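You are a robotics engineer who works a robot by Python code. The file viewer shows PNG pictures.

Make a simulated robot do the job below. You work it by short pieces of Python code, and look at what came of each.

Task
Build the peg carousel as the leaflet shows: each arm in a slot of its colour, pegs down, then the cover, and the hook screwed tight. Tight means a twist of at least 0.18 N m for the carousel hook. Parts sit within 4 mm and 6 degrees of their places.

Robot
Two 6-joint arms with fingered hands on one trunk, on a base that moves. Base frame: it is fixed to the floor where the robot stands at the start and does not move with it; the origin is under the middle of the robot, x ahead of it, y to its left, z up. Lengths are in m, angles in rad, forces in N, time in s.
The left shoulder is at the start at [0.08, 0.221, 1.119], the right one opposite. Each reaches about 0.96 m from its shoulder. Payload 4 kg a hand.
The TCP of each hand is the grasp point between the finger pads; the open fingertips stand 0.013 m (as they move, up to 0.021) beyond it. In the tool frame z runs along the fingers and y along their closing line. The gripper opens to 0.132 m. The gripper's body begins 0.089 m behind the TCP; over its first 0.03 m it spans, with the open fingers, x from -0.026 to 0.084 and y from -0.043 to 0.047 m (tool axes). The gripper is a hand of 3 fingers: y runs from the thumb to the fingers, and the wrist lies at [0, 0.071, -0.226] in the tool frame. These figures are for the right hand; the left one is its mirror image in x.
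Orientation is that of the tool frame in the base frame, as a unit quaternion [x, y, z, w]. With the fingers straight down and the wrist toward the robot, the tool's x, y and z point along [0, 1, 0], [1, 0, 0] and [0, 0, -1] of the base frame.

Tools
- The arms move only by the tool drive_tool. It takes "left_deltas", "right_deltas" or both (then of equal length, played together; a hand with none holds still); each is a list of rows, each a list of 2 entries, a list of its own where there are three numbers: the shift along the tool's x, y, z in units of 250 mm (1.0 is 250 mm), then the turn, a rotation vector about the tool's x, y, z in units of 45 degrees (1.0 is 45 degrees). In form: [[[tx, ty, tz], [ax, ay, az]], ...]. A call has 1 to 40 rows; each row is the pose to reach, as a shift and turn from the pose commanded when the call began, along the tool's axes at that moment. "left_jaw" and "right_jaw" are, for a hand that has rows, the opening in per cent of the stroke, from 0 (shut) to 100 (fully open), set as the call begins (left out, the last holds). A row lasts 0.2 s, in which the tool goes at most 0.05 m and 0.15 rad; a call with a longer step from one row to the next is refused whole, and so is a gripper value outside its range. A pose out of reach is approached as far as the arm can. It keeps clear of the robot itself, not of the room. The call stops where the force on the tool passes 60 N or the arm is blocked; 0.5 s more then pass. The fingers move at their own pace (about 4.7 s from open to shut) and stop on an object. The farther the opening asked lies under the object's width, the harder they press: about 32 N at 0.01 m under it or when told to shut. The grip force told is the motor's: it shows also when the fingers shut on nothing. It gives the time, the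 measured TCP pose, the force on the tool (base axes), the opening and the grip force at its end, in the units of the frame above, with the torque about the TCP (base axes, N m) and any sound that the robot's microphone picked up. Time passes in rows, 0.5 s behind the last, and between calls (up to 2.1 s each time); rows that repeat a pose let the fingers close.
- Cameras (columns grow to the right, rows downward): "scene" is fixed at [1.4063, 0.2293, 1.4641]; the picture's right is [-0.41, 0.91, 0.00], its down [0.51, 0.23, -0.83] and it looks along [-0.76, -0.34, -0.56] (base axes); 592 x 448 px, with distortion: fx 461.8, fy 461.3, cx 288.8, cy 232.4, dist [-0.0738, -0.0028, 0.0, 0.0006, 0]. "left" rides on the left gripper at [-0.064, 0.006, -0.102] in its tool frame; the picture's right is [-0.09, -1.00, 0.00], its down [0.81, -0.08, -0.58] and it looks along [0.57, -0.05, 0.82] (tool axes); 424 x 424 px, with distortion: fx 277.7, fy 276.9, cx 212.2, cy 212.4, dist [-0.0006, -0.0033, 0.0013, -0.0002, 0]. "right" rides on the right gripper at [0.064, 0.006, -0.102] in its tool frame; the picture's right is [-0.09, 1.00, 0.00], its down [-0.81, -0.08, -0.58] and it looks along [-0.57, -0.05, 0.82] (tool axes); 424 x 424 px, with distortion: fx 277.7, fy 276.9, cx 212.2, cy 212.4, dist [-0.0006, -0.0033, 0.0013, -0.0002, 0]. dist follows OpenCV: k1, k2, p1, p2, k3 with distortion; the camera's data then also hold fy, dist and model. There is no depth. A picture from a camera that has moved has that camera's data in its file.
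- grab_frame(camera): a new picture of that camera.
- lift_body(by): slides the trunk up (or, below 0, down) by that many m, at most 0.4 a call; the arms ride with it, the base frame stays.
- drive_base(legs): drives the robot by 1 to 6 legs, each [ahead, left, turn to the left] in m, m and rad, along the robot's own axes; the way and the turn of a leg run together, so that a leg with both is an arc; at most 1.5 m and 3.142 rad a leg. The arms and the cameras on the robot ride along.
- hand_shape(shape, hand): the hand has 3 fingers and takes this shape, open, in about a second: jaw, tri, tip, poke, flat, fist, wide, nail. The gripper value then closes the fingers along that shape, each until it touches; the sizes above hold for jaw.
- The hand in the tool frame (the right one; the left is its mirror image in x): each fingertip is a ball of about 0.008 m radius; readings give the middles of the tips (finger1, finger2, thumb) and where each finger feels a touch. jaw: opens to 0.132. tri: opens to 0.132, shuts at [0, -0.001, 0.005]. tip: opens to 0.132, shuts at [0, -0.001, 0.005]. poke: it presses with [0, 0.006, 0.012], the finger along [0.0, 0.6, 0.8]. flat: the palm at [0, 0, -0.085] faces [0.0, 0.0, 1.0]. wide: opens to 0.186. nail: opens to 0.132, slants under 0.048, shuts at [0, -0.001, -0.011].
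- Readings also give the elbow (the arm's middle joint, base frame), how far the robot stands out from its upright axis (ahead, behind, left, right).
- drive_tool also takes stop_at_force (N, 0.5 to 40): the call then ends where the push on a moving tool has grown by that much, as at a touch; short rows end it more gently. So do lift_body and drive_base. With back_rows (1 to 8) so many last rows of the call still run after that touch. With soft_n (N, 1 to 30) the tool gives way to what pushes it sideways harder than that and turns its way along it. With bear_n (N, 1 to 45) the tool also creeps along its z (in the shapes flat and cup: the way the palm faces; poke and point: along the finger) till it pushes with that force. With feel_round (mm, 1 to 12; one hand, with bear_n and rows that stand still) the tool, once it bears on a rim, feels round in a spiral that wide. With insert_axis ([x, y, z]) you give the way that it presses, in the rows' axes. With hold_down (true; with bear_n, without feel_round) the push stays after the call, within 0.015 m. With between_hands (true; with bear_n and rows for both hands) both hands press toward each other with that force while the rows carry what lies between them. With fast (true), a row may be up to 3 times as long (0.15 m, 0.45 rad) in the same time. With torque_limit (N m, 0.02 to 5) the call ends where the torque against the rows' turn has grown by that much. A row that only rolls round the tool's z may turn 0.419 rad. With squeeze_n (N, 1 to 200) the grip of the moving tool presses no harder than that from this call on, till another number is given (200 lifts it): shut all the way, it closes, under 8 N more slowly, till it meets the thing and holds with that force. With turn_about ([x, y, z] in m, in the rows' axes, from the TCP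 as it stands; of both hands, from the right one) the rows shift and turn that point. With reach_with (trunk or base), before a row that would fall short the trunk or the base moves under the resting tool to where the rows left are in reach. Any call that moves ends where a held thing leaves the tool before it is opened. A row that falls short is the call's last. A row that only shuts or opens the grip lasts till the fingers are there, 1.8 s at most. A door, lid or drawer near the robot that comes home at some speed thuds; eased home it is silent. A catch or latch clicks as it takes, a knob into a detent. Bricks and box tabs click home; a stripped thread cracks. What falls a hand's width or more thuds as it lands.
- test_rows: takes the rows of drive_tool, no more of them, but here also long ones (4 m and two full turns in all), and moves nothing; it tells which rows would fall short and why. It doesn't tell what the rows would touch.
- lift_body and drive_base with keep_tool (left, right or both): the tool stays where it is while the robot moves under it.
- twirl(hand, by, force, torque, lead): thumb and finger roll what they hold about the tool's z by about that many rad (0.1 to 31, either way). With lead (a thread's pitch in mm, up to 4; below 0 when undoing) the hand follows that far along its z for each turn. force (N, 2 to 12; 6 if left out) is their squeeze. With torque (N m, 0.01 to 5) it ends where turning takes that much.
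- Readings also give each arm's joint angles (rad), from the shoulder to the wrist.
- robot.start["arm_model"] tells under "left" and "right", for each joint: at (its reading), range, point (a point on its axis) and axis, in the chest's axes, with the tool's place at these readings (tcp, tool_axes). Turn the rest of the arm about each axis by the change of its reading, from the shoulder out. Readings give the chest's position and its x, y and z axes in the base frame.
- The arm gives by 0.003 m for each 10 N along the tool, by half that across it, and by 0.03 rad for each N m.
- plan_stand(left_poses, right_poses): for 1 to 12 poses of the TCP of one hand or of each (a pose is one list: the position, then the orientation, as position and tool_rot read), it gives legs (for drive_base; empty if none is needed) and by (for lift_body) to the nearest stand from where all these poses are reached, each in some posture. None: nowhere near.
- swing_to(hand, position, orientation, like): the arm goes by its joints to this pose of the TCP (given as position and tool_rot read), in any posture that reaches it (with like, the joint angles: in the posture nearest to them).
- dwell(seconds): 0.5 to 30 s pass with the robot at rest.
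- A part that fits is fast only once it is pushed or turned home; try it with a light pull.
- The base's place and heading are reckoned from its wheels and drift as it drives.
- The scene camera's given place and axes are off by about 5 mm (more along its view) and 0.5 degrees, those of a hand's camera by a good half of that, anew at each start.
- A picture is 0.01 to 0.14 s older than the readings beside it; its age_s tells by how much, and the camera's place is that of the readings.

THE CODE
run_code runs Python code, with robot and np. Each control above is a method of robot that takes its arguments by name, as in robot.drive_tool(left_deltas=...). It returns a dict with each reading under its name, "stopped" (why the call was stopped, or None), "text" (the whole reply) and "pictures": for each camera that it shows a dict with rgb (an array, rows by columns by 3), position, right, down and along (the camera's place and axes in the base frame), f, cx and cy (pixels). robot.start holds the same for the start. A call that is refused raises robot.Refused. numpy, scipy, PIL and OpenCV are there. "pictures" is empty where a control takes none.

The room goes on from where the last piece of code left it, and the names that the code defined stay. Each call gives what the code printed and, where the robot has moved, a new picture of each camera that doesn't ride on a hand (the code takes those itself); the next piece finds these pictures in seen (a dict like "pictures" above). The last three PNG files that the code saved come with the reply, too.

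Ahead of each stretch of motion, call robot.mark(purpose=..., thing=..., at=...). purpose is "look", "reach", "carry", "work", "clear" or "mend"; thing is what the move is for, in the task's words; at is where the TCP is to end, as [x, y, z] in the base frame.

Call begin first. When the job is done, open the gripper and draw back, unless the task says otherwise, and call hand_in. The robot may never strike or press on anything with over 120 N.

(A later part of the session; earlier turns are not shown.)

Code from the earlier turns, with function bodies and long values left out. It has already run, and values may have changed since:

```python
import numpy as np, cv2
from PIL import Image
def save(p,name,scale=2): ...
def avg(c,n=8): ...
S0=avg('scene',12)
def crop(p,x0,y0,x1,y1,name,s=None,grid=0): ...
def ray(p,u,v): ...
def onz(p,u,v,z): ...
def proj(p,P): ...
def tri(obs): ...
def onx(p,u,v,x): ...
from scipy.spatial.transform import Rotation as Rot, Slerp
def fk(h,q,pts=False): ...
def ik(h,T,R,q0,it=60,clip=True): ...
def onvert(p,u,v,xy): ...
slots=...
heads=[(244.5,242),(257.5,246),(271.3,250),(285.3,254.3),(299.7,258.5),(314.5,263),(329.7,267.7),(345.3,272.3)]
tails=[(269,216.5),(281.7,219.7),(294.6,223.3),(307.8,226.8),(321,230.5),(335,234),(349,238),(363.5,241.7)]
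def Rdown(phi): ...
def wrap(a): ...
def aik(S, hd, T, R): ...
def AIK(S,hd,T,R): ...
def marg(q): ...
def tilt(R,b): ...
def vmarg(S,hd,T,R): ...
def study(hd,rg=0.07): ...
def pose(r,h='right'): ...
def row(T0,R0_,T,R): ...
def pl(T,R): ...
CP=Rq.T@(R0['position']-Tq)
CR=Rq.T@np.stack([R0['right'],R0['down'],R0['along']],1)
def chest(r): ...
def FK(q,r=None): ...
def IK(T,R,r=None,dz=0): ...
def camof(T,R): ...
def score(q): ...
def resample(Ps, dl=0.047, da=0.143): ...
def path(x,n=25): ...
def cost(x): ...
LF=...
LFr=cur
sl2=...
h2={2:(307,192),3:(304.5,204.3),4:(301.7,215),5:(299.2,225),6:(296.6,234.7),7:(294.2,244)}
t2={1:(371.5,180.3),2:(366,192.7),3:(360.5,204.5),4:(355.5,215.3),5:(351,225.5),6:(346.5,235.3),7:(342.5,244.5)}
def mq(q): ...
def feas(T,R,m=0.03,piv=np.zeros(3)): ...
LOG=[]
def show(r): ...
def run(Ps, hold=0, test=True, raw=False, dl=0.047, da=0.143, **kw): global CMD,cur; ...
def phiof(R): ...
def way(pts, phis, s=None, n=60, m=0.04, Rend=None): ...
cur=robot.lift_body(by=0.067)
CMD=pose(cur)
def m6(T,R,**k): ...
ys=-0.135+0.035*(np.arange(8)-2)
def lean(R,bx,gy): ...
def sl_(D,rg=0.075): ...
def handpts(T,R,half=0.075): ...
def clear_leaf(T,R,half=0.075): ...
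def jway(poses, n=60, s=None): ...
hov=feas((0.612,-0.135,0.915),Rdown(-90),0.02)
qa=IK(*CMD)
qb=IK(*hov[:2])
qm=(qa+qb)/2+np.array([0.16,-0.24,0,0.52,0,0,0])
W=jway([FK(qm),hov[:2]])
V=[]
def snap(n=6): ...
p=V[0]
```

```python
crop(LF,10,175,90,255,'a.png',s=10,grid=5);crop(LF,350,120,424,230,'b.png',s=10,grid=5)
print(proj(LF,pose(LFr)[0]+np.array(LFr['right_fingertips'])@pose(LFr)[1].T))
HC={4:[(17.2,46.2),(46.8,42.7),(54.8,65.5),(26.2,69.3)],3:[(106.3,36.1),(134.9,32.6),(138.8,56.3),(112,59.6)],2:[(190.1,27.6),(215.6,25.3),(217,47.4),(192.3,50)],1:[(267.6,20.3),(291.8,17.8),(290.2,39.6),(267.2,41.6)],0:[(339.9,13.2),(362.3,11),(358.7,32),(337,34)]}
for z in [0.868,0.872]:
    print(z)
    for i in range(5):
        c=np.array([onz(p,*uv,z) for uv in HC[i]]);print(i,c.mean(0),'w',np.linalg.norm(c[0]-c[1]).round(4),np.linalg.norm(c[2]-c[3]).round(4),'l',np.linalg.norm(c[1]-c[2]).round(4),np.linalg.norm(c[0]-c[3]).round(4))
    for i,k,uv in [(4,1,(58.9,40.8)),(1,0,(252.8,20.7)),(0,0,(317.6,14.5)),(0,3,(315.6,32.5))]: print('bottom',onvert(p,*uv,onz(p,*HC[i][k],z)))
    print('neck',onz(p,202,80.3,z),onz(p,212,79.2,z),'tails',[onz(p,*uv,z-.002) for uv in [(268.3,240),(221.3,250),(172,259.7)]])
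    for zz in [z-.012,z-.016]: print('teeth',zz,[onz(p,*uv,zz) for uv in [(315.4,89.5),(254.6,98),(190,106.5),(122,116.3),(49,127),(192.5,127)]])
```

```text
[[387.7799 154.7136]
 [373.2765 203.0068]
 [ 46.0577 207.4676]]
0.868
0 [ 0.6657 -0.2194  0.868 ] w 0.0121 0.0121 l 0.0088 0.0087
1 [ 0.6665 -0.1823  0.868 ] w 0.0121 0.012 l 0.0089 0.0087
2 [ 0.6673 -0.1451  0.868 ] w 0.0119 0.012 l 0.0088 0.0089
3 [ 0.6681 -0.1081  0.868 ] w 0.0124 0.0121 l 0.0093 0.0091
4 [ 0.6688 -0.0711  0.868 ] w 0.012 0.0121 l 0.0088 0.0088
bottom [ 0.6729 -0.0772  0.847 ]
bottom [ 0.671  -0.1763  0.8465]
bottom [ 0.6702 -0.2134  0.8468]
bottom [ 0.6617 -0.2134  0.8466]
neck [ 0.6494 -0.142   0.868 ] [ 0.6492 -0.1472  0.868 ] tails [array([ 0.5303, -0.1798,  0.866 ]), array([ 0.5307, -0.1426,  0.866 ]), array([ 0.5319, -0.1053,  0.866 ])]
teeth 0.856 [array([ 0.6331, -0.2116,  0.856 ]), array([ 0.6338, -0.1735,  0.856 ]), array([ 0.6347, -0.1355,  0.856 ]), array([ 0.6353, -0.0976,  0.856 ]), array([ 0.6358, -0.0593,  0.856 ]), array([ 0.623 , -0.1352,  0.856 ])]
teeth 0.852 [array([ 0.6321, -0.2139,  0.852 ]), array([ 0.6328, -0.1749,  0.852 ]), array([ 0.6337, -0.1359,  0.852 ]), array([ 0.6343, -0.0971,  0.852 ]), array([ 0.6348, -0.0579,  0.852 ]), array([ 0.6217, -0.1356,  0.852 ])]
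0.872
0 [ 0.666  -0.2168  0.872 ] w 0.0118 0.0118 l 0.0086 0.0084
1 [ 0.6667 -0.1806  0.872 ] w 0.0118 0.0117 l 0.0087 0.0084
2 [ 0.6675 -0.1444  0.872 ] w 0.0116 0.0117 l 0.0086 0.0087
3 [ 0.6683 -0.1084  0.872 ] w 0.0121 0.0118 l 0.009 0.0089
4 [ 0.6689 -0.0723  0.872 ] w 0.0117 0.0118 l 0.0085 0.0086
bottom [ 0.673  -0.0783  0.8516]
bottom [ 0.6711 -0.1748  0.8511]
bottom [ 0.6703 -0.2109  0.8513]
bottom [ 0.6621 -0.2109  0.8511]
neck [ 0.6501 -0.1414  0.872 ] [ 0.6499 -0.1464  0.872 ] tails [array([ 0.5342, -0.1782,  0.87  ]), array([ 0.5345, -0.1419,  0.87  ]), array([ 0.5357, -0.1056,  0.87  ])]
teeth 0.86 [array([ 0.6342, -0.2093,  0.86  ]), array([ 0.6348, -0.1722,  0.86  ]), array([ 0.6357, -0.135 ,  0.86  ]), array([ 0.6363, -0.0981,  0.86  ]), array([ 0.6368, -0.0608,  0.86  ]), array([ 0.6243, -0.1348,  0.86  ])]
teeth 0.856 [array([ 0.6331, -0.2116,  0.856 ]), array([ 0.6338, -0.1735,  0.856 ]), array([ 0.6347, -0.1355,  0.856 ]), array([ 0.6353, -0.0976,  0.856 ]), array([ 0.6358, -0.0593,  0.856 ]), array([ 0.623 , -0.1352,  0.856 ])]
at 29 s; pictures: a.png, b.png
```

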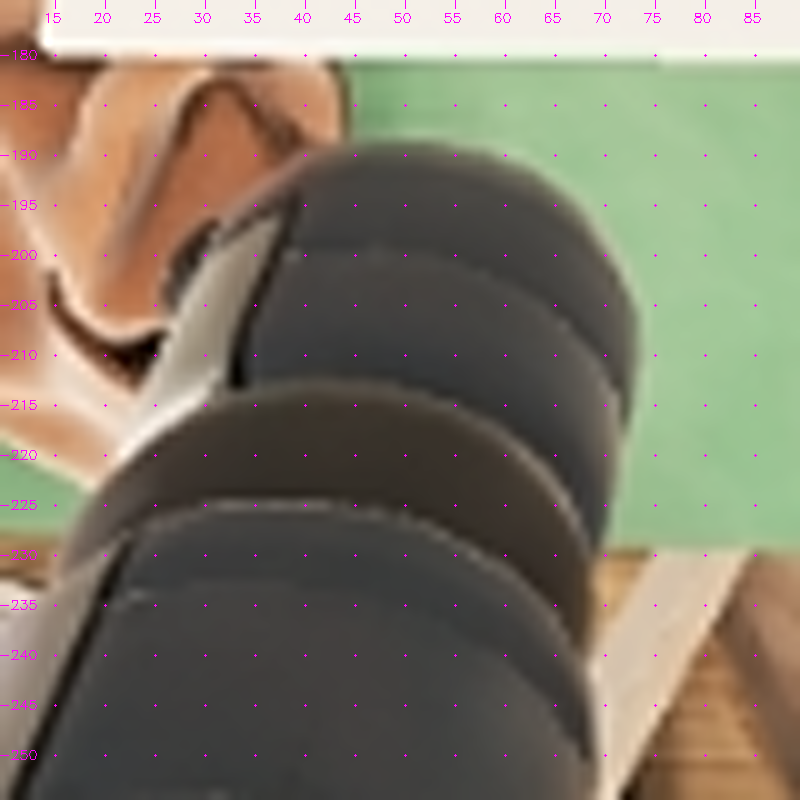

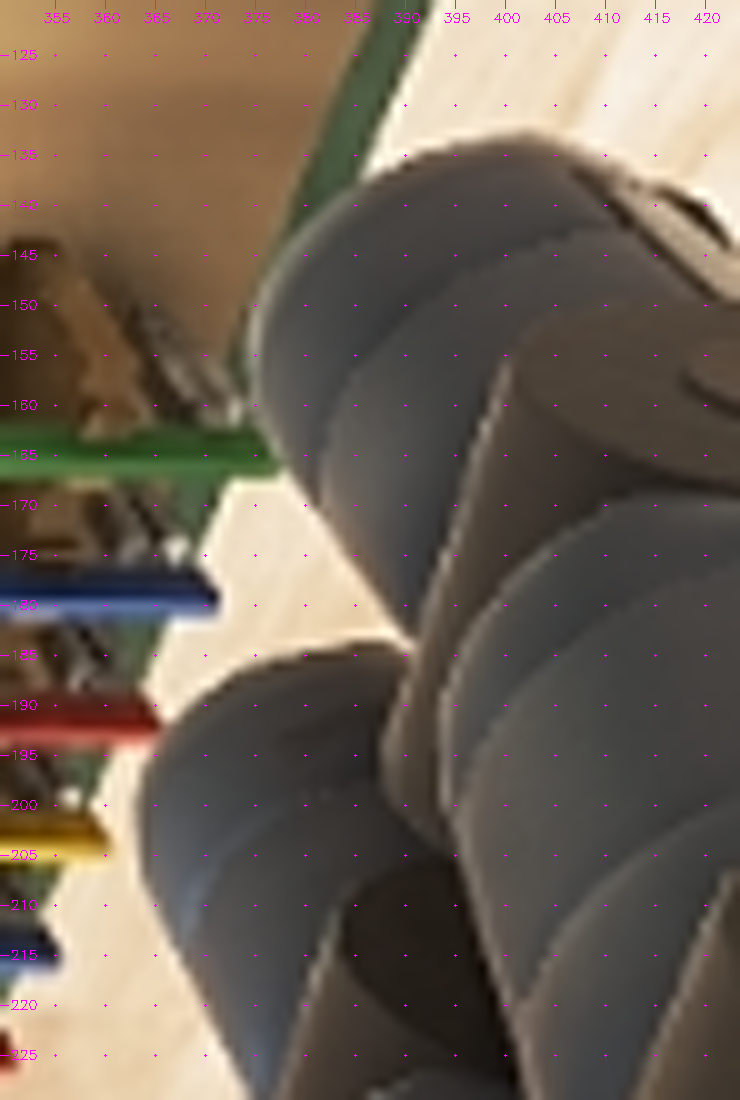

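```python
from scipy.optimize import least_squares
from scipy.ndimage import map_coordinates
def M_(p): return np.stack([p['right'],p['down'],p['along']],1)
def orth(M): u,_,v=np.linalg.svd(M);return u@v
# nominal mount: mean over the readings so far
CRn=orth(CR+V[0]['R'].T@M_(V[0])+pose(LFr)[1].T@M_(LF));CPs=[CP,V[0]['R'].T@(V[0]['position']-V[0]['T']),pose(LFr)[1].T@(LF['position']-pose(LFr)[0])];CPn=np.mean(CPs,0);print(CPs)
def toolof(p):
    R=orth(M_(p))@CRn.T;return p['position']-R@CPn,R
def cal(p,x=None):
    x=XC if x is None else x
    T,R=toolof(p);M=R@Rot.from_rotvec(x[3:6]).as_matrix()@CRn
    return dict(p,position=T+R@(CPn+x[:3]),right=M[:,0],down=M[:,1],along=M[:,2],T=T,R=R)
def moved(p,x):
    M=Rot.from_rotvec(x[3:6]).as_matrix()@M_(p);return dict(p,position=p['position']+x[:3],right=M[:,0],down=M[:,1],along=M[:,2])
def edge(img,uv,n,w=2.5):
    s=np.arange(-w-1,w+1.01,0.25);pts=np.array(uv)[None]+s[:,None]*np.array(n)[None]
    pr=np.stack([map_coordinates(img[...,k],[pts[:,1],pts[:,0]],order=1,mode='nearest') for k in range(3)],1)
    g=np.linalg.norm(pr[4:]-pr[:-4],axis=1);ss=s[2:-2];i=2+np.argmax(g[2:-2]);j=slice(max(0,i-4),i+5);wt=np.maximum(g[j]-0.4*g[i],0)+1e-9
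    return np.array(uv)+np.array(n)*(ss[j]@wt/wt.sum()),g[i]
LF['tips']=np.array(LFr['right_fingertips'])
SIL=[]
for pv,k,c,pts in [(V[0],0,(265.3,165.6),[(246.3,165.5),(248.5,156),(254,149),(248.5,174.5),(255,181.5)]),(V[0],1,(265.3,212),[(247.6,212),(250,203),(256,196.5),(250,220.5),(257,227.5)]),(V[0],2,(168,197),[(187,197),(184,187),(177,180.3),(168,178),(185.5,204.5)]),
  (LF,2,(50,208),[(50,188.5),(60,190.5),(68,196),(73,205),(44,189.2)]),(LF,0,(398,155),[(374.3,155),(377.5,145),(385,138),(393,134.3),(401,133)]),(LF,1,(384,202),[(363.3,201),(366,192),(372,187),(380,184.3)])]:
    for uv in pts:
        n=np.array(uv)-c;n=n/np.linalg.norm(n);SIL.append((pv,k,edge(pv['rgb'].astype(float),uv,n,1.5)[0]))
OBS=[]
for i in range(8):
    o=[('S',heads[i])]
    if i in h2:o.append(('L',h2[i]))
    if i in HC:o.append((0,tuple(np.mean(HC[i],0))))
    OBS.append(o)
for i,uv in [(1,(268.3,240)),(2,(221.3,250)),(3,(172,259.7))]: OBS.append([('S',tails[i]),('L',t2[i]),(0,uv)])
for k in sl2: OBS.append([('S',slots[k]),('L',sl2[k])])
OBS+=[[('S',(203.5,235.3)),('L',(348.3,85.8))],[('S',(185,159)),('L',(337,183))],[('S',(2,278)),('L',(13.5,179.5))]]
def ba(x,out=False):
    cams={'S':moved(S0,x[6:12]),'L':cal(LF,x),0:cal(V[0],x)};res=[];Xs=[]
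    for pv,k,uv in SIL:
        c=cams['L' if pv is LF else 0];o,d=ray(c,*uv);res.append((np.linalg.norm(np.cross(c['T']+c['R']@pv['tips'][k]-o,d))-x[12])/0.0004)
    for o in OBS:
        X=tri([(cams[k],*uv) for k,uv in o for _ in range(25 if k==0 else 1)])[0];Xs.append(X)
        for k,uv in o: res+=list((proj(cams[k],X)[0]-uv)/0.7)
    res+=list(x[:3]/0.003)+list(x[3:6]/0.005)+list(x[6:9]/[0.015,0.015,0.006])+list(x[9:12]/[0.009,0.009,0.02])
    return (np.array(res),Xs) if out else np.array(res)
o=least_squares(ba,np.r_[np.zeros(12),0.0083],x_scale=0.003,diff_step=None,max_nfev=8);print(o.x);XC=o.x[:6].copy();XS=o.x[6:12].copy()
print(np.sqrt(np.diag(np.linalg.inv(o.jac.T@o.jac))))
res,Xs=ba(o.x,True);print(res.round(1));print(np.array(Xs))
```

```text
[array([ 0.0629,  0.0061, -0.1023]), array([ 0.0625,  0.0068, -0.1024]), array([ 0.0645,  0.0069, -0.101 ])]
[ 0.0006 -0.0031  0.0018  0.0026 -0.0028  0.0036 -0.0122  0.0034  0.0044  0.0008  0.0007  0.0061  0.0083]
[0.0003 0.0002 0.0004 0.0014 0.0021 0.0017 0.0031 0.0069 0.0039 0.0057 0.0043 0.0048 0.0001]
[ 0.8 -0.4 -1.3  1.   1.2 -0.9  1.2  0.  -1.5 -2.2  1.8  0.3  1.1  1.9  1.   0.1 -1.1 -2.  -1.3  0.6  0.5  0.9  0.1 -1.1 -1.7  0.   1.7 -0.3 -0.6
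 -0.3 -0.2 -0.1  0.  -0.3 -0.1 -0.1  0.  -0.8  0.6  0.5  0.6 -0.   0.1 -0.8  0.1 -0.4  0.  -0.1  0.2 -0.7  0.3 -0.6  0.2  0.   0.3 -0.1  0.1  0.1
  0.1  0.1 -0.1 -0.1 -0.1  0.2 -0.3 -0.2 -0.2  0.8  0.2 -0.4 -0.1  0.1  0.   0.8 -0.1 -0.1  0.1  0.1 -0.1  0.8 -0.1 -0.1  0.3  0.1 -0.1  0.8 -0.5
 -0.5 -0.3  0.8 -0.5 -0.5 -0.3  0.8 -0.5 -0.5 -0.4  0.1 -0.1 -0.1 -0.1 -0.3  0.2  0.3  0.2  0.   0.   0.   0.  -0.5  0.3  0.4  0.2 -0.6  0.4  0.4
  0.3 -0.2  0.2  0.2  0.2  0.   0.  -0.  -0.  -0.1  0.   0.1  0.   0.2 -1.   0.6  0.5 -0.6  0.7 -0.8  0.2  0.7  0.1  0.1  0.3]
[[ 0.6668 -0.2063  0.8803]
 [ 0.6675 -0.1733  0.8794]
 [ 0.6683 -0.1399  0.8777]
 [ 0.6691 -0.1059  0.8782]
 [ 0.6698 -0.0717  0.8776]
 [ 0.6686 -0.0373  0.876 ]
 [ 0.6695 -0.0026  0.8757]
 [ 0.6705  0.032   0.876 ]
 [ 0.5427 -0.1712  0.8765]
 [ 0.5424 -0.1372  0.8758]
 [ 0.5436 -0.1028  0.8758]
 [ 1.0235 -0.0799  0.9003]
 [ 0.9981 -0.0709  0.8975]
 [ 0.9727 -0.0807  0.8984]
 [ 0.9603 -0.1057  0.8978]
 [ 0.9706 -0.1322  0.8972]
 [ 0.9962 -0.1417  0.8985]
 [ 1.0218 -0.1325  0.8982]
 [ 1.0327 -0.1071  0.8984]
 [ 0.6242 -0.3482  0.8316]
 [ 0.7033 -0.3114  1.0772]
 [ 1.1253 -0.3201  1.0773]]
at 29 s; pictures: none, as the robot has not moved
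```

```python
c=cal(V[0])
def intool(c,u,v,axis,val):
    o,d=ray(c,u,v);o=c['R'].T@(o-c['T']);d=c['R'].T@d;return o+d*(val-o[axis])/d[axis]
print('thumb back',[intool(c,*uv,0,0) for uv in [(150,186),(132,201),(134,224),(112,217),(70,243)]])
print('finger knuckles',intool(c,318.5,159.5,0,0.021),intool(c,405,208,0,0.022),'thumb mid',intool(c,41,267,0,0.0105))
z=0.8772
for i in range(5):
    k=np.array([onz(c,*uv,z) for uv in HC[i]]);print(i,k.mean(0),np.linalg.norm(k[0]-k[1]).round(4),np.linalg.norm(k[1]-k[2]).round(4))
print('teeth',[onz(c,*uv,z-.0083) for uv in [(190,106.5),(192.5,127),(225,122),(201,200),(229,197)]])
print('tails',[onz(c,*uv,z-.0015) for uv in [(268.3,240),(221.3,250),(172,259.7)]])
a=onz(c,338,63,z);print('neck',a,'bar bottom',onvert(c,325,61,a),'neck bottom',onvert(c,317.7,58.7,a))
hb=np.array([0.997,-0.106])
for dx,dy in [(0,0),(0,0.03),(-0.02,0.02),(-0.03,0.02),(-0.04,0.01),(-0.05,0.0),(-0.05,0.01),(-0.07,0),(-0.1,0),(-0.12,0)]:
    d=np.array([dx,dy,0])
    print(dx,dy,np.round([m6(np.array([*sl_(D,.09),z])-d,Rdown(-91+D)) for D,z in [(0,.918),(0,.894),(45,.918),(45,.894),(90,.894),(135,.894)]],3),np.round([m6(np.array([0.606,y-.004,.8745])-d,Rdown(-91)) for y in ys],3))
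```

```text
thumb back [array([ 0.    , -0.0331,  0.0171]), array([ 0.    , -0.0389,  0.0045]), array([ 0.    , -0.0339, -0.013 ]), array([ 0.    , -0.0447, -0.0069]), array([ 0.    , -0.0563, -0.0219])]
finger knuckles [ 0.021   0.0355 -0.0128] [ 0.022   0.046  -0.0449] thumb mid [ 0.0105 -0.0507 -0.0445]
0 [ 0.6665 -0.2085  0.8772] 0.0111 0.0081
1 [ 0.6673 -0.1743  0.8772] 0.0112 0.0082
2 [ 0.6682 -0.14    0.8772] 0.0109 0.0082
3 [ 0.669  -0.1059  0.8772] 0.0115 0.0085
4 [ 0.6698 -0.0717  0.8772] 0.0111 0.0081
teeth [array([ 0.6388, -0.1307,  0.8689]), array([ 0.6282, -0.1304,  0.8689]), array([ 0.6279, -0.1483,  0.8689]), array([ 0.5817, -0.129 ,  0.8689]), array([ 0.5798, -0.1471,  0.8689])]
tails [array([ 0.5419, -0.1715,  0.8757]), array([ 0.5423, -0.1372,  0.8757]), array([ 0.5434, -0.1028,  0.8757])]
neck [ 0.6502 -0.2055  0.8772] bar bottom [ 0.6499 -0.2054  0.8654] neck bottom [ 0.6502 -0.2055  0.8576]
0 0 [-0.066  0.007 -0.04   0.054  0.352  0.62 ] [ 0.126  0.054  0.011 -0.013 -0.024 -0.023 -0.01   0.013]
0 0.03 [-0.052  0.025  0.025  0.139    nan  0.703] [ 0.255  0.113  0.046  0.007 -0.015 -0.024 -0.021 -0.008]
-0.02 0.02 [-0.036  0.04   0.025  0.142    nan  0.72 ] [ 0.175  0.076  0.021 -0.012 -0.03  -0.036 -0.03  -0.015]
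-0.03 0.02 [-0.024  0.053  0.04   0.167    nan    nan] [ 0.167  0.071  0.016 -0.017 -0.035 -0.04  -0.036 -0.02 ]
-0.04 0.01 [-0.017  0.058  0.029  0.151    nan    nan] [ 0.126  0.048  0.001 -0.027 -0.041 -0.044 -0.037 -0.019]
-0.05 0.0 [-0.009  0.066  0.02   0.139    nan    nan] [ 0.094  0.028 -0.012 -0.036 -0.047 -0.047 -0.037 -0.017]
-0.05 0.01 [-0.004  0.072  0.047  0.182    nan    nan] [ 0.121  0.044 -0.003 -0.03  -0.045 -0.048 -0.041 -0.024]
-0.07 0 [0.017 0.093 0.059 0.209   nan   nan] [ 0.087  0.023 -0.017 -0.041 -0.052 -0.053 -0.043 -0.024]
-0.1 0 [0.061 0.139 0.161   nan   nan   nan] [ 0.083  0.019 -0.02  -0.044 -0.055 -0.056 -0.047 -0.029]
-0.12 0 [0.092 0.174   nan   nan   nan   nan] [ 0.084  0.02  -0.02  -0.043 -0.054 -0.055 -0.046 -0.027]
at 29 s; pictures: none, as the robot has not moved
```

```python
def sync():
    global CMD
    p=robot.grab_frame(camera='right')['pictures']['right'];T,R=toolof(p)
    CMD=((T+np.array(cur['right_position']))/2,orth(R+pose(cur)[1]));return CMD
S2=avg('scene',8);S2['tips']=c['T']+V[0]['tips']@c['R'].T
sync();print(CMD[0],cur['right_position'])
PH=-91.35
head=np.array([0.6682,-0.14,0.8772]);Rg=Rdown(PH)
G=head-Rg@np.array([0.062,-0.0006,0]);G[2]=0.875;print(G)
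robot.mark(purpose='reach',thing='first red arm',at=list(map(float,G)))
pre=feas(G+[0,0,0.019],Rg,0.01);print(pre[2])
run(jway([pre[:2]],n=12),dl=0.008,da=0.04,right_jaw=9)
p=snap();crop(p,0,0,424,300,'a.png',s=3,grid=20);print(cur['right_fingertips'])
S3=avg('scene',8);c=cal(p);S3['tips']=c['T']+p['tips']@c['R'].T
crop(S3,235,190,325,275,'b.png',grid=10);print(proj(moved(S0,XS),S3['tips']))
crop(S2,235,190,325,275,'c.png',grid=10);print(proj(moved(S0,XS),S2['tips']))
```

```text
[ 0.6118 -0.1321  0.9171] [0.6121, -0.1321, 0.9169]
[ 0.6062 -0.1391  0.875 ]
6.0
t 29.9 stop None T [ 0.6044 -0.1405  0.8942] phi -91.15 z [-0.0011 -0.1058 -0.9944] F [0.7, 0.0, 0.6] M [-0.03, 0.0, -0.03] open 0.0112 grip 0.0 q [1.491, 0.098, 0.0, 1.325, -0.15, -1.993, -0.272] chest z 1.5845
    right joints allow a turn about the tool's z of : [3.316, -2.618]
view 1
[[0.0119, 0.014, 0.0063], [-0.0121, 0.014, 0.005], [0.0003, -0.0149, 0.0038]]
[[275.3134 232.8143]
 [280.1039 227.1403]
 [289.1184 233.5508]]
[[273.7473 223.873 ]
 [278.7899 218.6009]
 [293.5187 228.5915]]
at 30 s; pictures: scene, a.png, b.png, c.png
```

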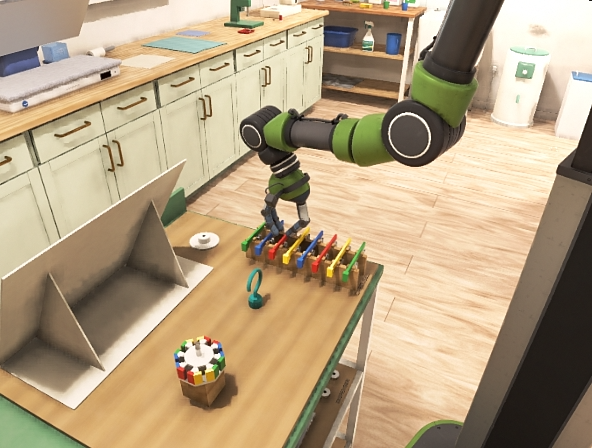

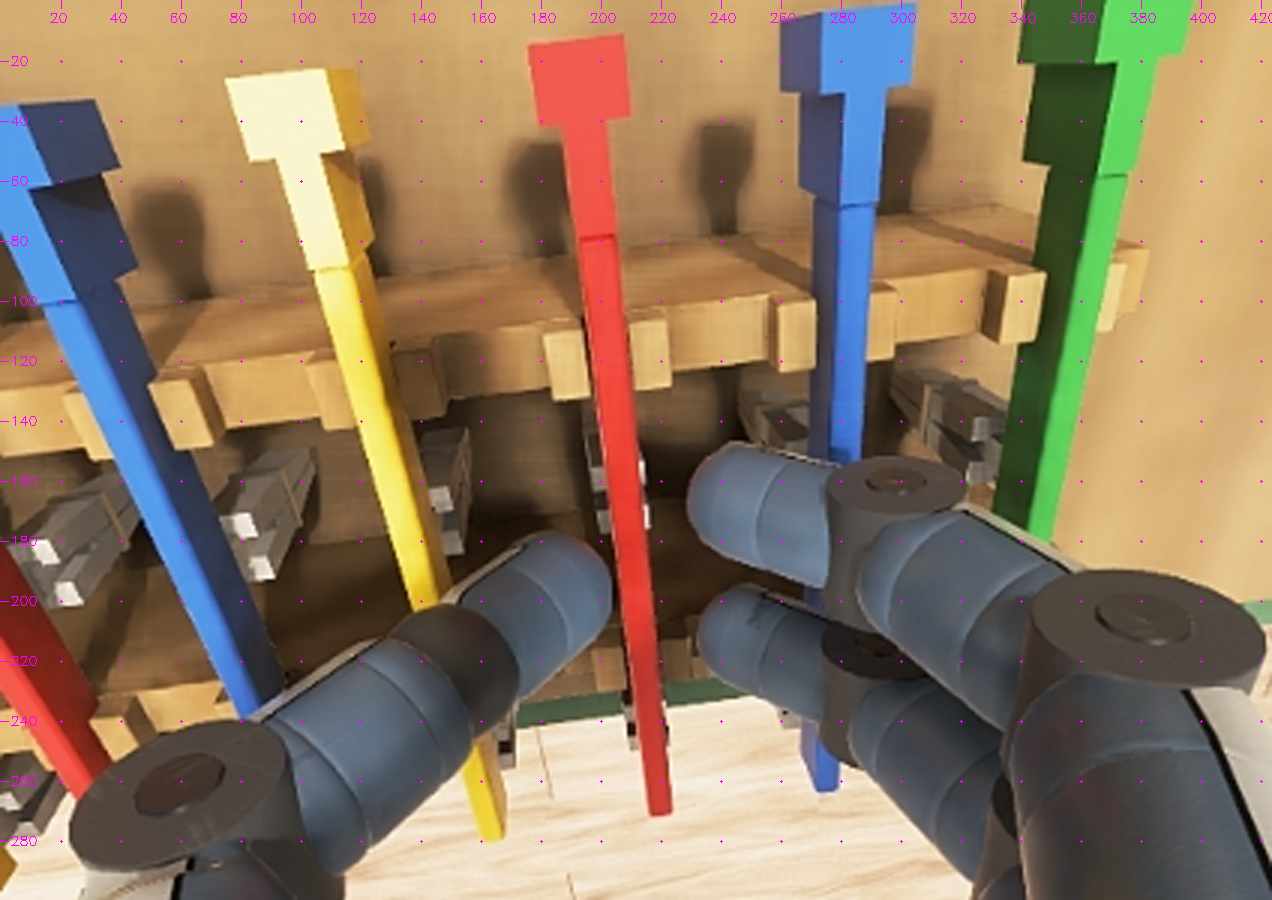

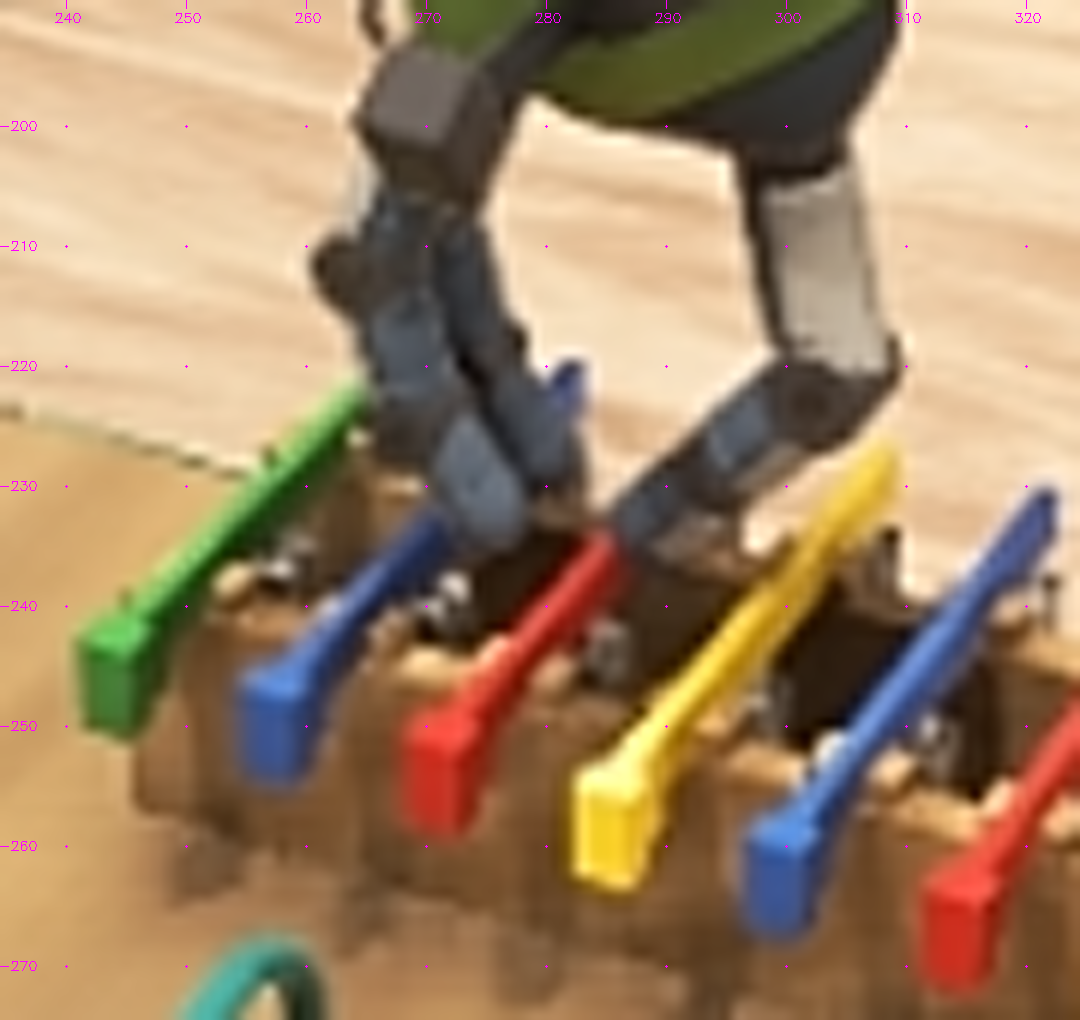

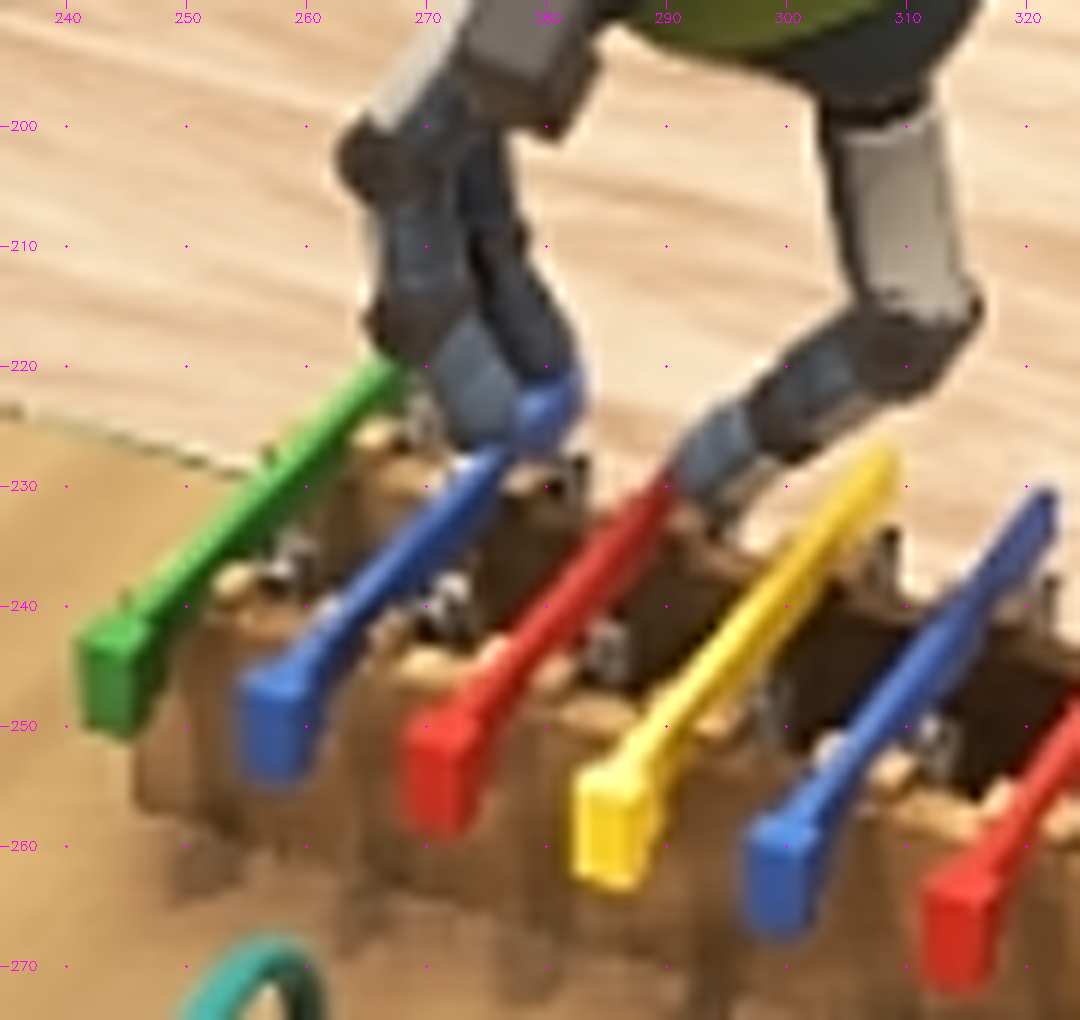

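```python
def edgefit(cams,model,x0,xs,prior=None,ws=(5,3,2,1.5),step=2.5,gmin=12,ret=False):
    # model(x,k)-> list of 3D segments seen in cams[k]
    x=np.array(x0,float);imgs=[c['rgb'].astype(float) for c in cams]
    for w in ws:
        obs=[]
        for k,c in enumerate(cams):
            E=proj(c,np.array(model(x,k)).reshape(-1,3)).reshape(-1,2,2);I=[];U=[]
            for j,(a,b) in enumerate(E):
                L=np.linalg.norm(b-a)
                if L<4 or L>900:continue
                t=(b-a)/L;n=np.array([-t[1],t[0]])
                for s in np.linspace(2,L-2,min(14,max(1,int(L/step)))):
                    uv=a+t*s
                    if uv.min()<2 or uv.max()>421:continue
                    e,g=edge(imgs[k],uv,n,w)
                    if g>gmin:I.append(j);U.append(e)
            obs.append((np.array(I,int),np.array(U).reshape(-1,2)))
        def f(x):
            r=[]
            for k,c in enumerate(cams):
                E=proj(c,np.array(model(x,k)).reshape(-1,3)).reshape(-1,2,2)[obs[k][0]];t=E[:,1]-E[:,0];t/=np.linalg.norm(t,axis=1)[:,None];d=obs[k][1]-E[:,0]
                r.append((t[:,0]*d[:,1]-t[:,1]*d[:,0])/0.5)
            r=np.concatenate(r);r=np.sign(r)*np.sqrt(np.log1p((r/max(1,w/2))**2))*max(1,w/2)
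            return np.r_[r,(x-np.array(x0))/np.array(xs)]
        o=least_squares(f,x,x_scale=np.minimum(xs,0.01),max_nfev=12);x=o.x
    n=len(o.fun)-len(x);print('fit n',n,'rms px',round(0.5*np.sqrt(np.mean(o.fun[:n]**2)),2))
    return x
def overlay(c,segs,box,name,s=None,col=(255,0,255)):
    x0,y0,x1,y1=box
    if s is None: s=max(1,int(1200/max(x1-x0,y1-y0)))
    im=cv2.resize(c['rgb'][y0:y1,x0:x1],None,fx=s,fy=s,interpolation=cv2.INTER_CUBIC).copy()
    if not isinstance(segs,dict):segs={col:segs}
    for col,sg in segs.items():
        E=(proj(c,np.array(sg).reshape(-1,3)).reshape(-1,2,2)-[x0,y0]+.5)*s
        for a,b in np.clip(E,-1e4,1e4): cv2.line(im,tuple(map(int,a.round())),tuple(map(int,b.round())),col,1,cv2.LINE_AA)
    Image.fromarray(im).save(name)
AD=np.array([0.0042,0.0057,0.0025,0.0167,0.129,0.0012])
def armsegs(T,R,d=None,tail=True,xb=0.045):
    hl,hw,nw,nl,L,bz=AD if d is None else d
    S=[[(hl,-hw,0),(hl,hw,0)]]
    for s in (-1,1):
        S+=[[(hl,s*hw,0),(-hl,s*hw,0)],[(-hl,s*hw,0),(-hl,s*nw,0)],[(-hl,s*nw,0),(-nl,s*nw,0)],[(-nl-.001,s*nw,bz),(-xb,s*nw,bz)]]
        if tail:S+=[[(-0.098,s*nw,bz),(-L,s*nw,bz)]]
    if tail:S+=[[(-L,-nw,bz),(-L,nw,bz)]]
    return list(np.array(S)@R.T+T)
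cams=[cal(V[0]),cal(V[1])]
def mod(x,k):
    S=[]
    for i in range(3): S+=armsegs(np.array([x[3*i],x[3*i+1],x[9]]),Rdown(np.degrees(x[3*i+2])),np.r_[x[10:15],0.0012],tail=(i==1))
    return S
x0=np.r_[0.6673,-0.1743,np.radians(PH),0.6682,-0.14,np.radians(PH),0.669,-0.1059,np.radians(PH),0.877,AD[:5]]
x=edgefit(cams,mod,x0,[.01,.01,.05]*3+[.01]+[.002]*4+[.01],ws=(3,2,1.5));print(x,np.degrees(x[[2,5,8]]))
overlay(cams[1],mod(x,1),(60,0,320,290),'a.png',s=4)
```

```text
fit n 372 rms px 0.44
[ 0.668  -0.1699 -1.5937  0.6687 -0.1383 -1.6008  0.6696 -0.1066 -1.5921  0.8876  0.0039  0.0052  0.0024  0.0167  0.1153] [-91.3116 -91.7175 -91.2188]
at 30 s; pictures: a.png
```

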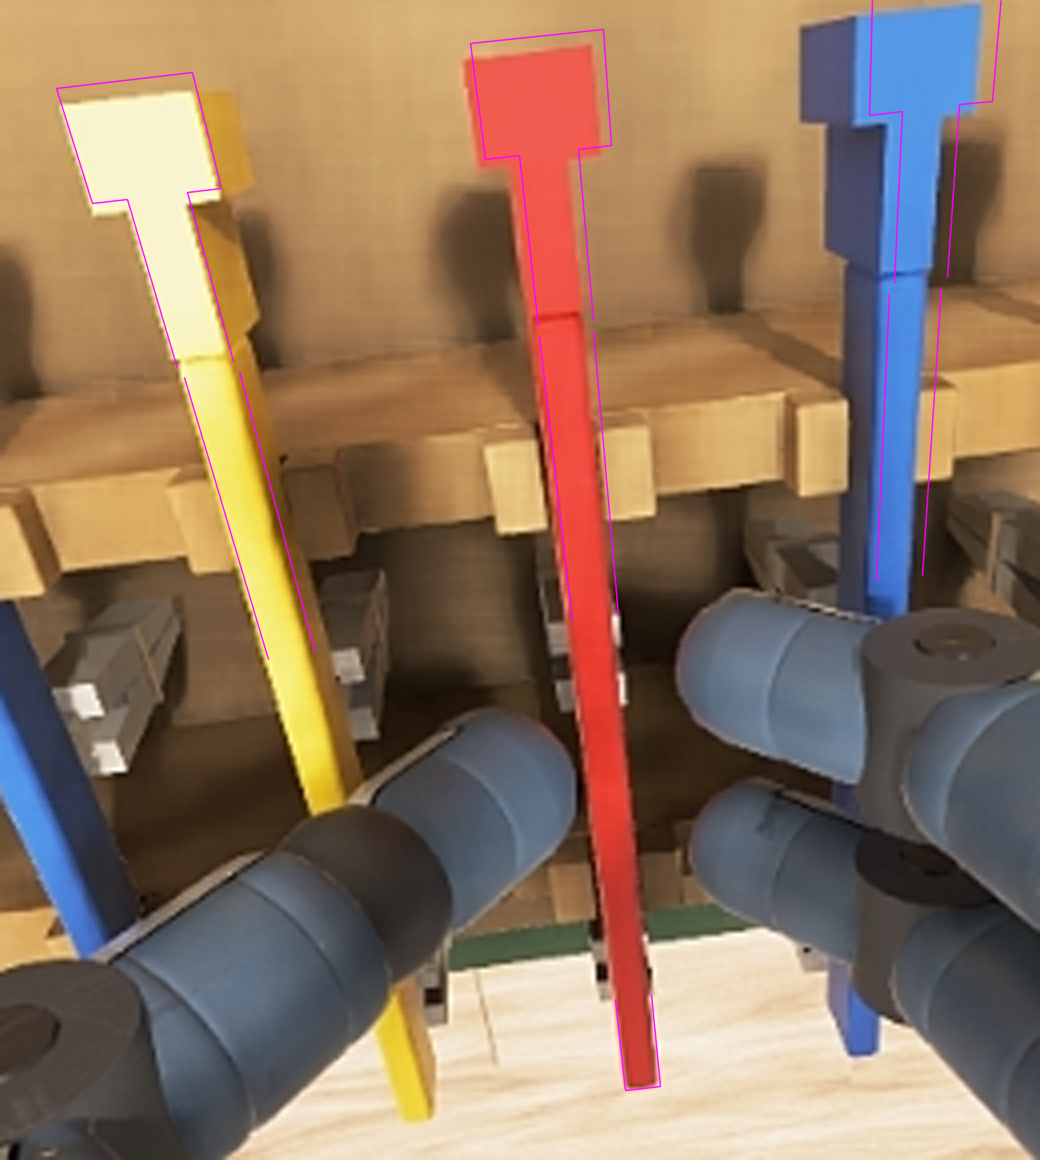

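```python
HC1={3:[(74.6,25.7),(108,22.2),(114.3,49.8),(83,53.3)],2:[(175.7,14.7),(207.3,11),(210,38),(179.5,42)],1:[(273.3,4),(304.7,0.7),(303.3,27.7),(273.2,31)]}
for cc,H in [(cams[0],HC),(cams[1],HC1)]:
    print('cam',cc['position'],'T',cc['T'])
    z=0.875;c0=[np.mean([onz(cc,*uv,z) for uv in H[i]],0) for i in (1,2,3)]
    def mod(x,k):
        S=[]
        for i in range(3): S+=armsegs(np.array([x[3*i],x[3*i+1],z]),Rdown(np.degrees(x[3*i+2])),np.r_[x[9:14],0.0012],tail=(i==1))
        return S
    x=edgefit([cc],mod,np.r_[np.concatenate([[a[0],a[1],np.radians(PH)] for a in c0]),AD[:5]],[.01,.01,.05]*3+[.002]*4+[.01],ws=(3,2,1.5));print(x,np.degrees(x[[2,5,8]]),'spacing',(x[7]-x[1])/2)
    print('red head in tool',cc['R'].T@(np.array([x[3],x[4],z])-cc['T']))
overlay(cc,mod(x,1),(60,0,320,290),'a.png',s=4)
for r in LOG[-2:]: print(FK(r['right_joint angles'],r)[0],r['right_position'],r['chest position'],r['robot x, y, heading'])
print(proj(cc,cc['T']+V[1]['tips']@cc['R'].T))
```

```text
cam [ 0.676  -0.1157  1.0157] T [ 0.6114 -0.1322  0.9174]
fit n 276 rms px 0.27
[ 0.6672 -0.1752 -1.5881  0.6681 -0.1405 -1.5951  0.669  -0.1057 -1.5928  0.0042  0.0057  0.0026  0.0167  0.1276] [-90.9942 -91.3951 -91.2629] spacing 0.03476415968872507
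red head in tool [ 0.057  -0.0009  0.0428]
cam [ 0.6697 -0.1327  0.9941] T [ 0.6058 -0.1385  0.8941]
fit n 313 rms px 0.31
[ 0.6669 -0.1728 -1.5916  0.6676 -0.138  -1.5943  0.6685 -0.1032 -1.5987  0.0042  0.0057  0.0026  0.0167  0.1277] [-91.1901 -91.3469 -91.5995] spacing 0.03480475441096125
red head in tool [ 0.0618 -0.0038  0.0189]
[ 0.6105 -0.1327  0.9179] [0.6121, -0.1321, 0.9169] [0.7168, 0.4403, 1.5841] [0.712, 0.4422, -0.347]
[ 0.6053 -0.1394  0.8948] [0.6044, -0.1405, 0.8942] [0.7165, 0.4405, 1.5845] [0.712, 0.4422, -0.347]
[[249.4148 164.8434]
 [250.7391 213.0215]
 [184.828  196.924 ]]
at 30 s; pictures: a.png
```

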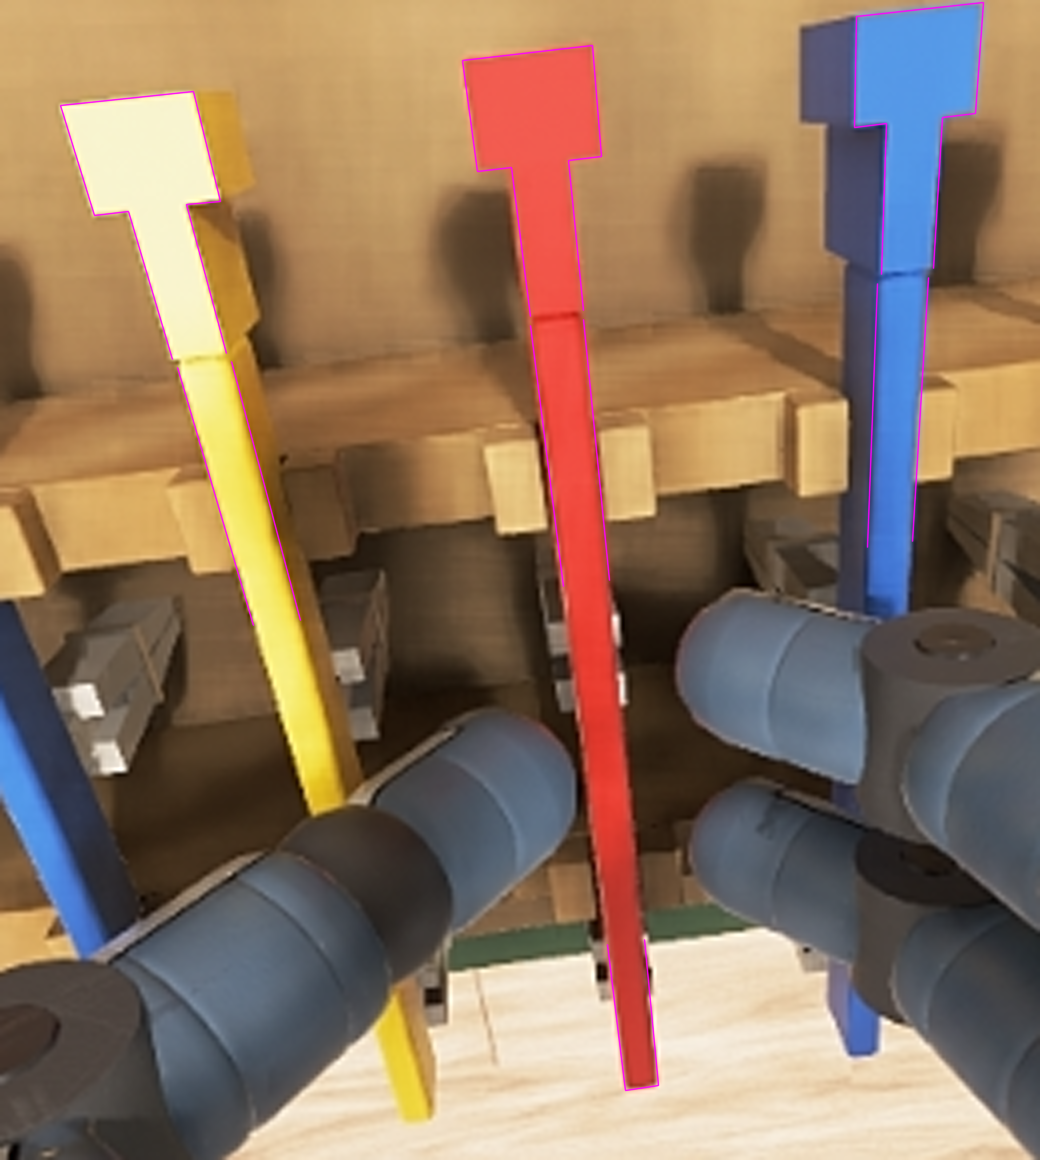

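```python
AD=np.array([0.0042,0.0057,0.00255,0.0167,0.128,0.0012])
def line(T,R,n=20,a=None):
    a=a or CMD;sl=Slerp([0,1],Rot.from_matrix([a[1],R]));return [(a[0]+s*(np.array(T)-a[0]),sl(s).as_matrix()) for s in np.linspace(0,1,n+1)[1:]]
CMD=(cc['T'],cc['R'])
G=np.array([0.6676,-0.138,0.8734])-Rg@np.array([0.062,-0.0005,0]);print(m6(G,Rg))
run(line(G,Rg),dl=0.005,da=0.03,stop_at_force=4)
if not cur['stopped']:
    run([CMD],raw=True,hold=2,right_jaw=0,squeeze_n=25)
print(cur['text'])
p=snap();crop(p,0,0,424,300,'a.png',s=3,grid=20)
```

```text
0.013889109267927413
t 31.7 stop stopped in row 5 (right hand): the force on the tool changed by as much as was asked; the commanded pose now lies on the row's line, as far along as the tool got T [ 0.6047 -0.1396  0.876 ] phi -91.15 z [-0.0001 -0.012  -0.9999] F [-0.2, 0.8, 0.5] M [-0.01, -0.01, -0.01] open 0.0109 grip 0.1 q [1.478, 0.178, 0.0, 1.15, -0.164, -1.993, -0.255] chest z 1.5845
    right joints allow a turn about the tool's z of : [3.316, -2.793]
    stopped in row 5 (right hand) : the force on the tool changed by as much as was asked; the commanded pose now lies on the row's line, as far along as the tool got
clock: 31.7
left_position: [1.472, 0.3979, 1.0549]
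left_tool_rot: [0.795, 0.554, 0.142, 0.202]
left_force: [0.4, -0.2, 0.5]
left_torque: [0.04, 0.0, -0.02]
left_opening: 0.1318
left_grip_force: 0.0
left_shape: jaw
left_fingertips: [[-0.0117, 0.0747, 0.0052], [0.0121, 0.0738, 0.0049], [0.0004, -0.0746, 0.0043]]
left_joint angles: [0.0, 0.646, 0.0, 0.979, 0.0, -1.822, 0.0]
left_elbow: [1.1051, 0.5335, 1.3085]
right_position: [0.6047, -0.1396, 0.876]
right_tool_rot: [1.0, -0.01, 0.0, 0.006]
right_force: [-0.2, 0.8, 0.5]
right_torque: [-0.01, -0.01, -0.01]
right_opening: 0.0109
right_grip_force: 0.1
right_shape: jaw
right_fingertips: [[0.0119, 0.014, 0.0063], [-0.0121, 0.014, 0.005], [0.0003, -0.0149, 0.0038]]
right_joint angles: [1.478, 0.178, 0.0, 1.15, -0.164, -1.993, -0.255]
right_elbow: [0.6847, 0.1066, 1.2226]
right joints allow a turn about the tool's z of: [3.316, -2.793]
trunk travel left (down, up): [-0.837, 0.003]
robot x, y, heading: [0.712, 0.4422, -0.347]
stands out: [0.807, 0.29, 0.291, 0.706]
chest position: [0.7165, 0.4407, 1.5845]
chest axes: [[0.9389, -0.3442, -0.0021], [0.3442, 0.9389, 0.001], [0.0016, -0.0016, 1.0]]
stopped in row 5 (right hand): the force on the tool changed by as much as was asked; the commanded pose now lies on the row's line, as far along as the tool got
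view 2
at 32 s; pictures: scene, a.png
```

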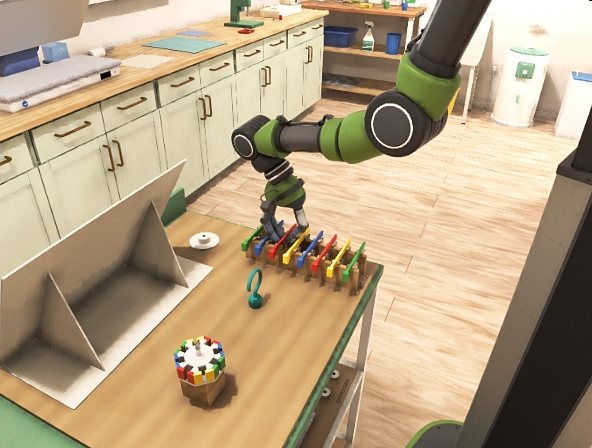

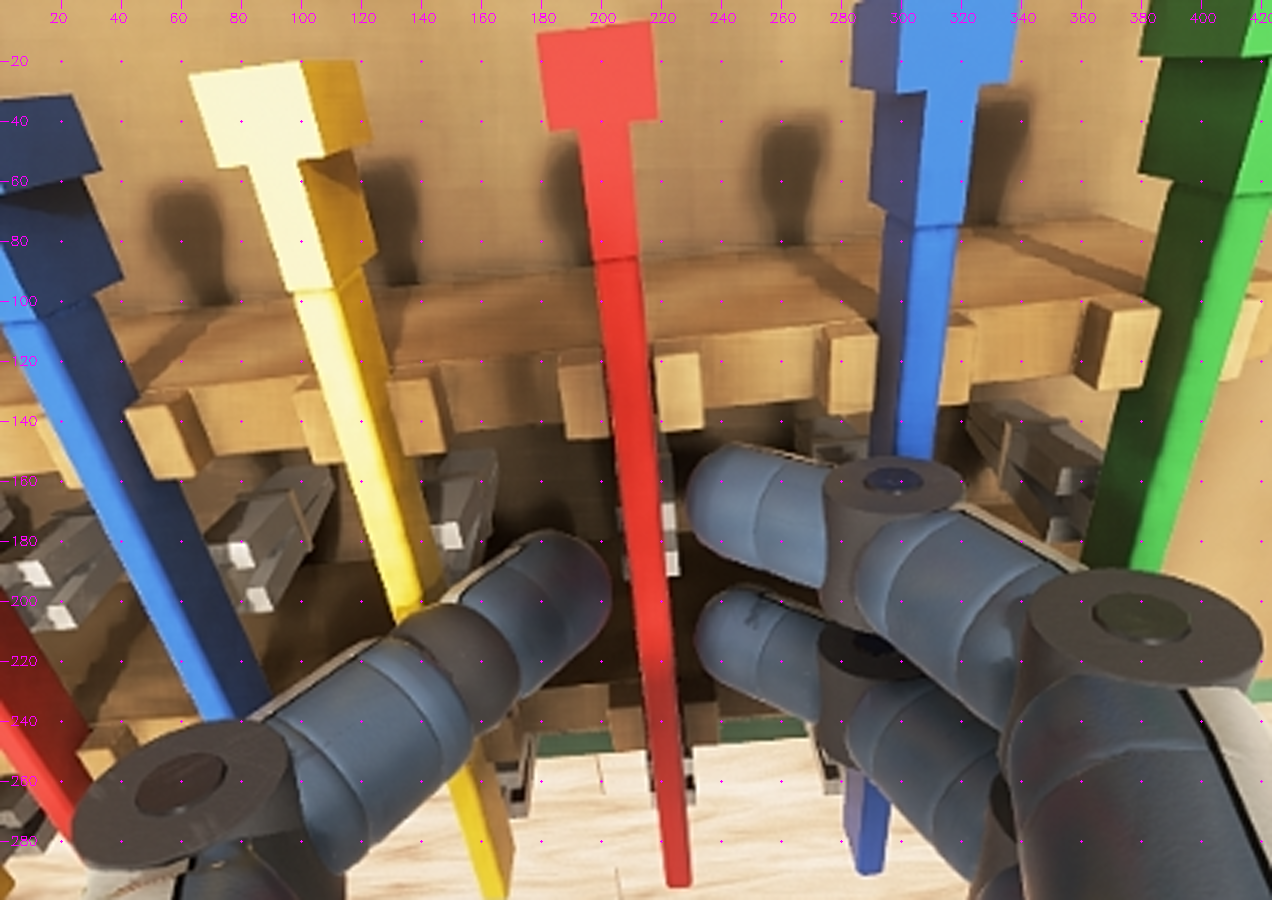

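```python
def toolcam(p):
    M=Rot.from_rotvec(XC[3:6]).as_matrix()@CRn;return dict(p,position=CPn+XC[:3],right=M[:,0],down=M[:,1],along=M[:,2])
ct=toolcam(V[2]);cc=cal(V[2])
z=0.875;H={3:[(62.5,24.5),(100,20),(108.3,51.5),(72.7,55.5)],2:[(178.7,10.7),(216,6.3),(218.7,39.3),(182,43)],1:[(299,-4),(339,-8),(335.5,26.7),(299,30)]}
c0=[np.mean([onz(cc,*uv,z) for uv in H[i]],0) for i in (1,2,3)]
x=edgefit([cc],mod,np.r_[np.concatenate([[a[0],a[1],np.radians(PH)] for a in c0]),AD[:5]],[.01,.01,.05]*3+[.002]*4+[.01],ws=(3,2,1.5));print(x,np.degrees(x[[2,5,8]]),'spacing',(x[7]-x[1])/2,cc['T'])
print('red head in tool',cc['R'].T@(np.array([x[3],x[4],z])-cc['T']))
```

```text
fit n 320 rms px 0.26
[ 0.6661 -0.1761 -1.5904  0.6669 -0.1402 -1.5939  0.6677 -0.1049 -1.599   0.0042  0.0057  0.0026  0.0167  0.13  ] [-91.1249 -91.3218 -91.6135] spacing 0.035578279997924525 [ 0.6046 -0.1397  0.8765]
red head in tool [ 0.0623 -0.0008  0.0013]
at 32 s; pictures: none, as the robot has not moved
```

```python
CMD=(cc['T'],cc['R'])
G=cc['T']+np.array([0,0.0002,-0.003])
run([CMD]+line(G,Rg,2),raw=True,right_jaw=5.5)
run([CMD],raw=True,hold=1,right_jaw=0,squeeze_n=25)
print(cur['right_fingertips'])
p=snap();crop(p,0,0,424,300,'a.png',s=3,grid=20)
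```

```text
t 32.7 stop None T [ 0.6043 -0.1386  0.8747] phi -91.72 z [ 0.0019 -0.004  -1.    ] F [0.5, 1.5, 3.5] M [-0.13, -0.03, 0.02] open 0.0077 grip 0.0 q [1.482, 0.188, 0.0, 1.127, -0.159, -1.991, -0.248] chest z 1.5849
    right_touch : [[0.0115, 0.0326, -0.0035], [-0.0107, 0.0331, -0.0029], None]
    right joints allow a turn about the tool's z of : [3.316, -2.793]
t 34.0 stop None T [ 0.6061 -0.1389  0.8727] phi -91.72 z [ 0.002 -0.    -1.   ] F [-0.2, -0.6, -0.2] M [-0.02, -0.02, 0.0] open 0.0042 grip 25.1 q [1.482, 0.19, 0.0, 1.121, -0.159, -1.99, -0.248] chest z 1.5844
    left_mean force : [0.03, 0.07, -0.3]
    right_mean force : [-0.02, 0.5, 1.64]
    right_touch : [[0.0115, 0.0032, 0.0035], [-0.0124, 0.0025, 0.0034], [-0.0004, -0.0016, 0.0029]]
    right joints allow a turn about the tool's z of : [3.316, -2.793]
[[0.0122, 0.0082, 0.0046], [-0.012, 0.0085, 0.0053], [0.0, -0.0081, 0.0026]]
view 3
at 34 s; pictures: scene, a.png
```

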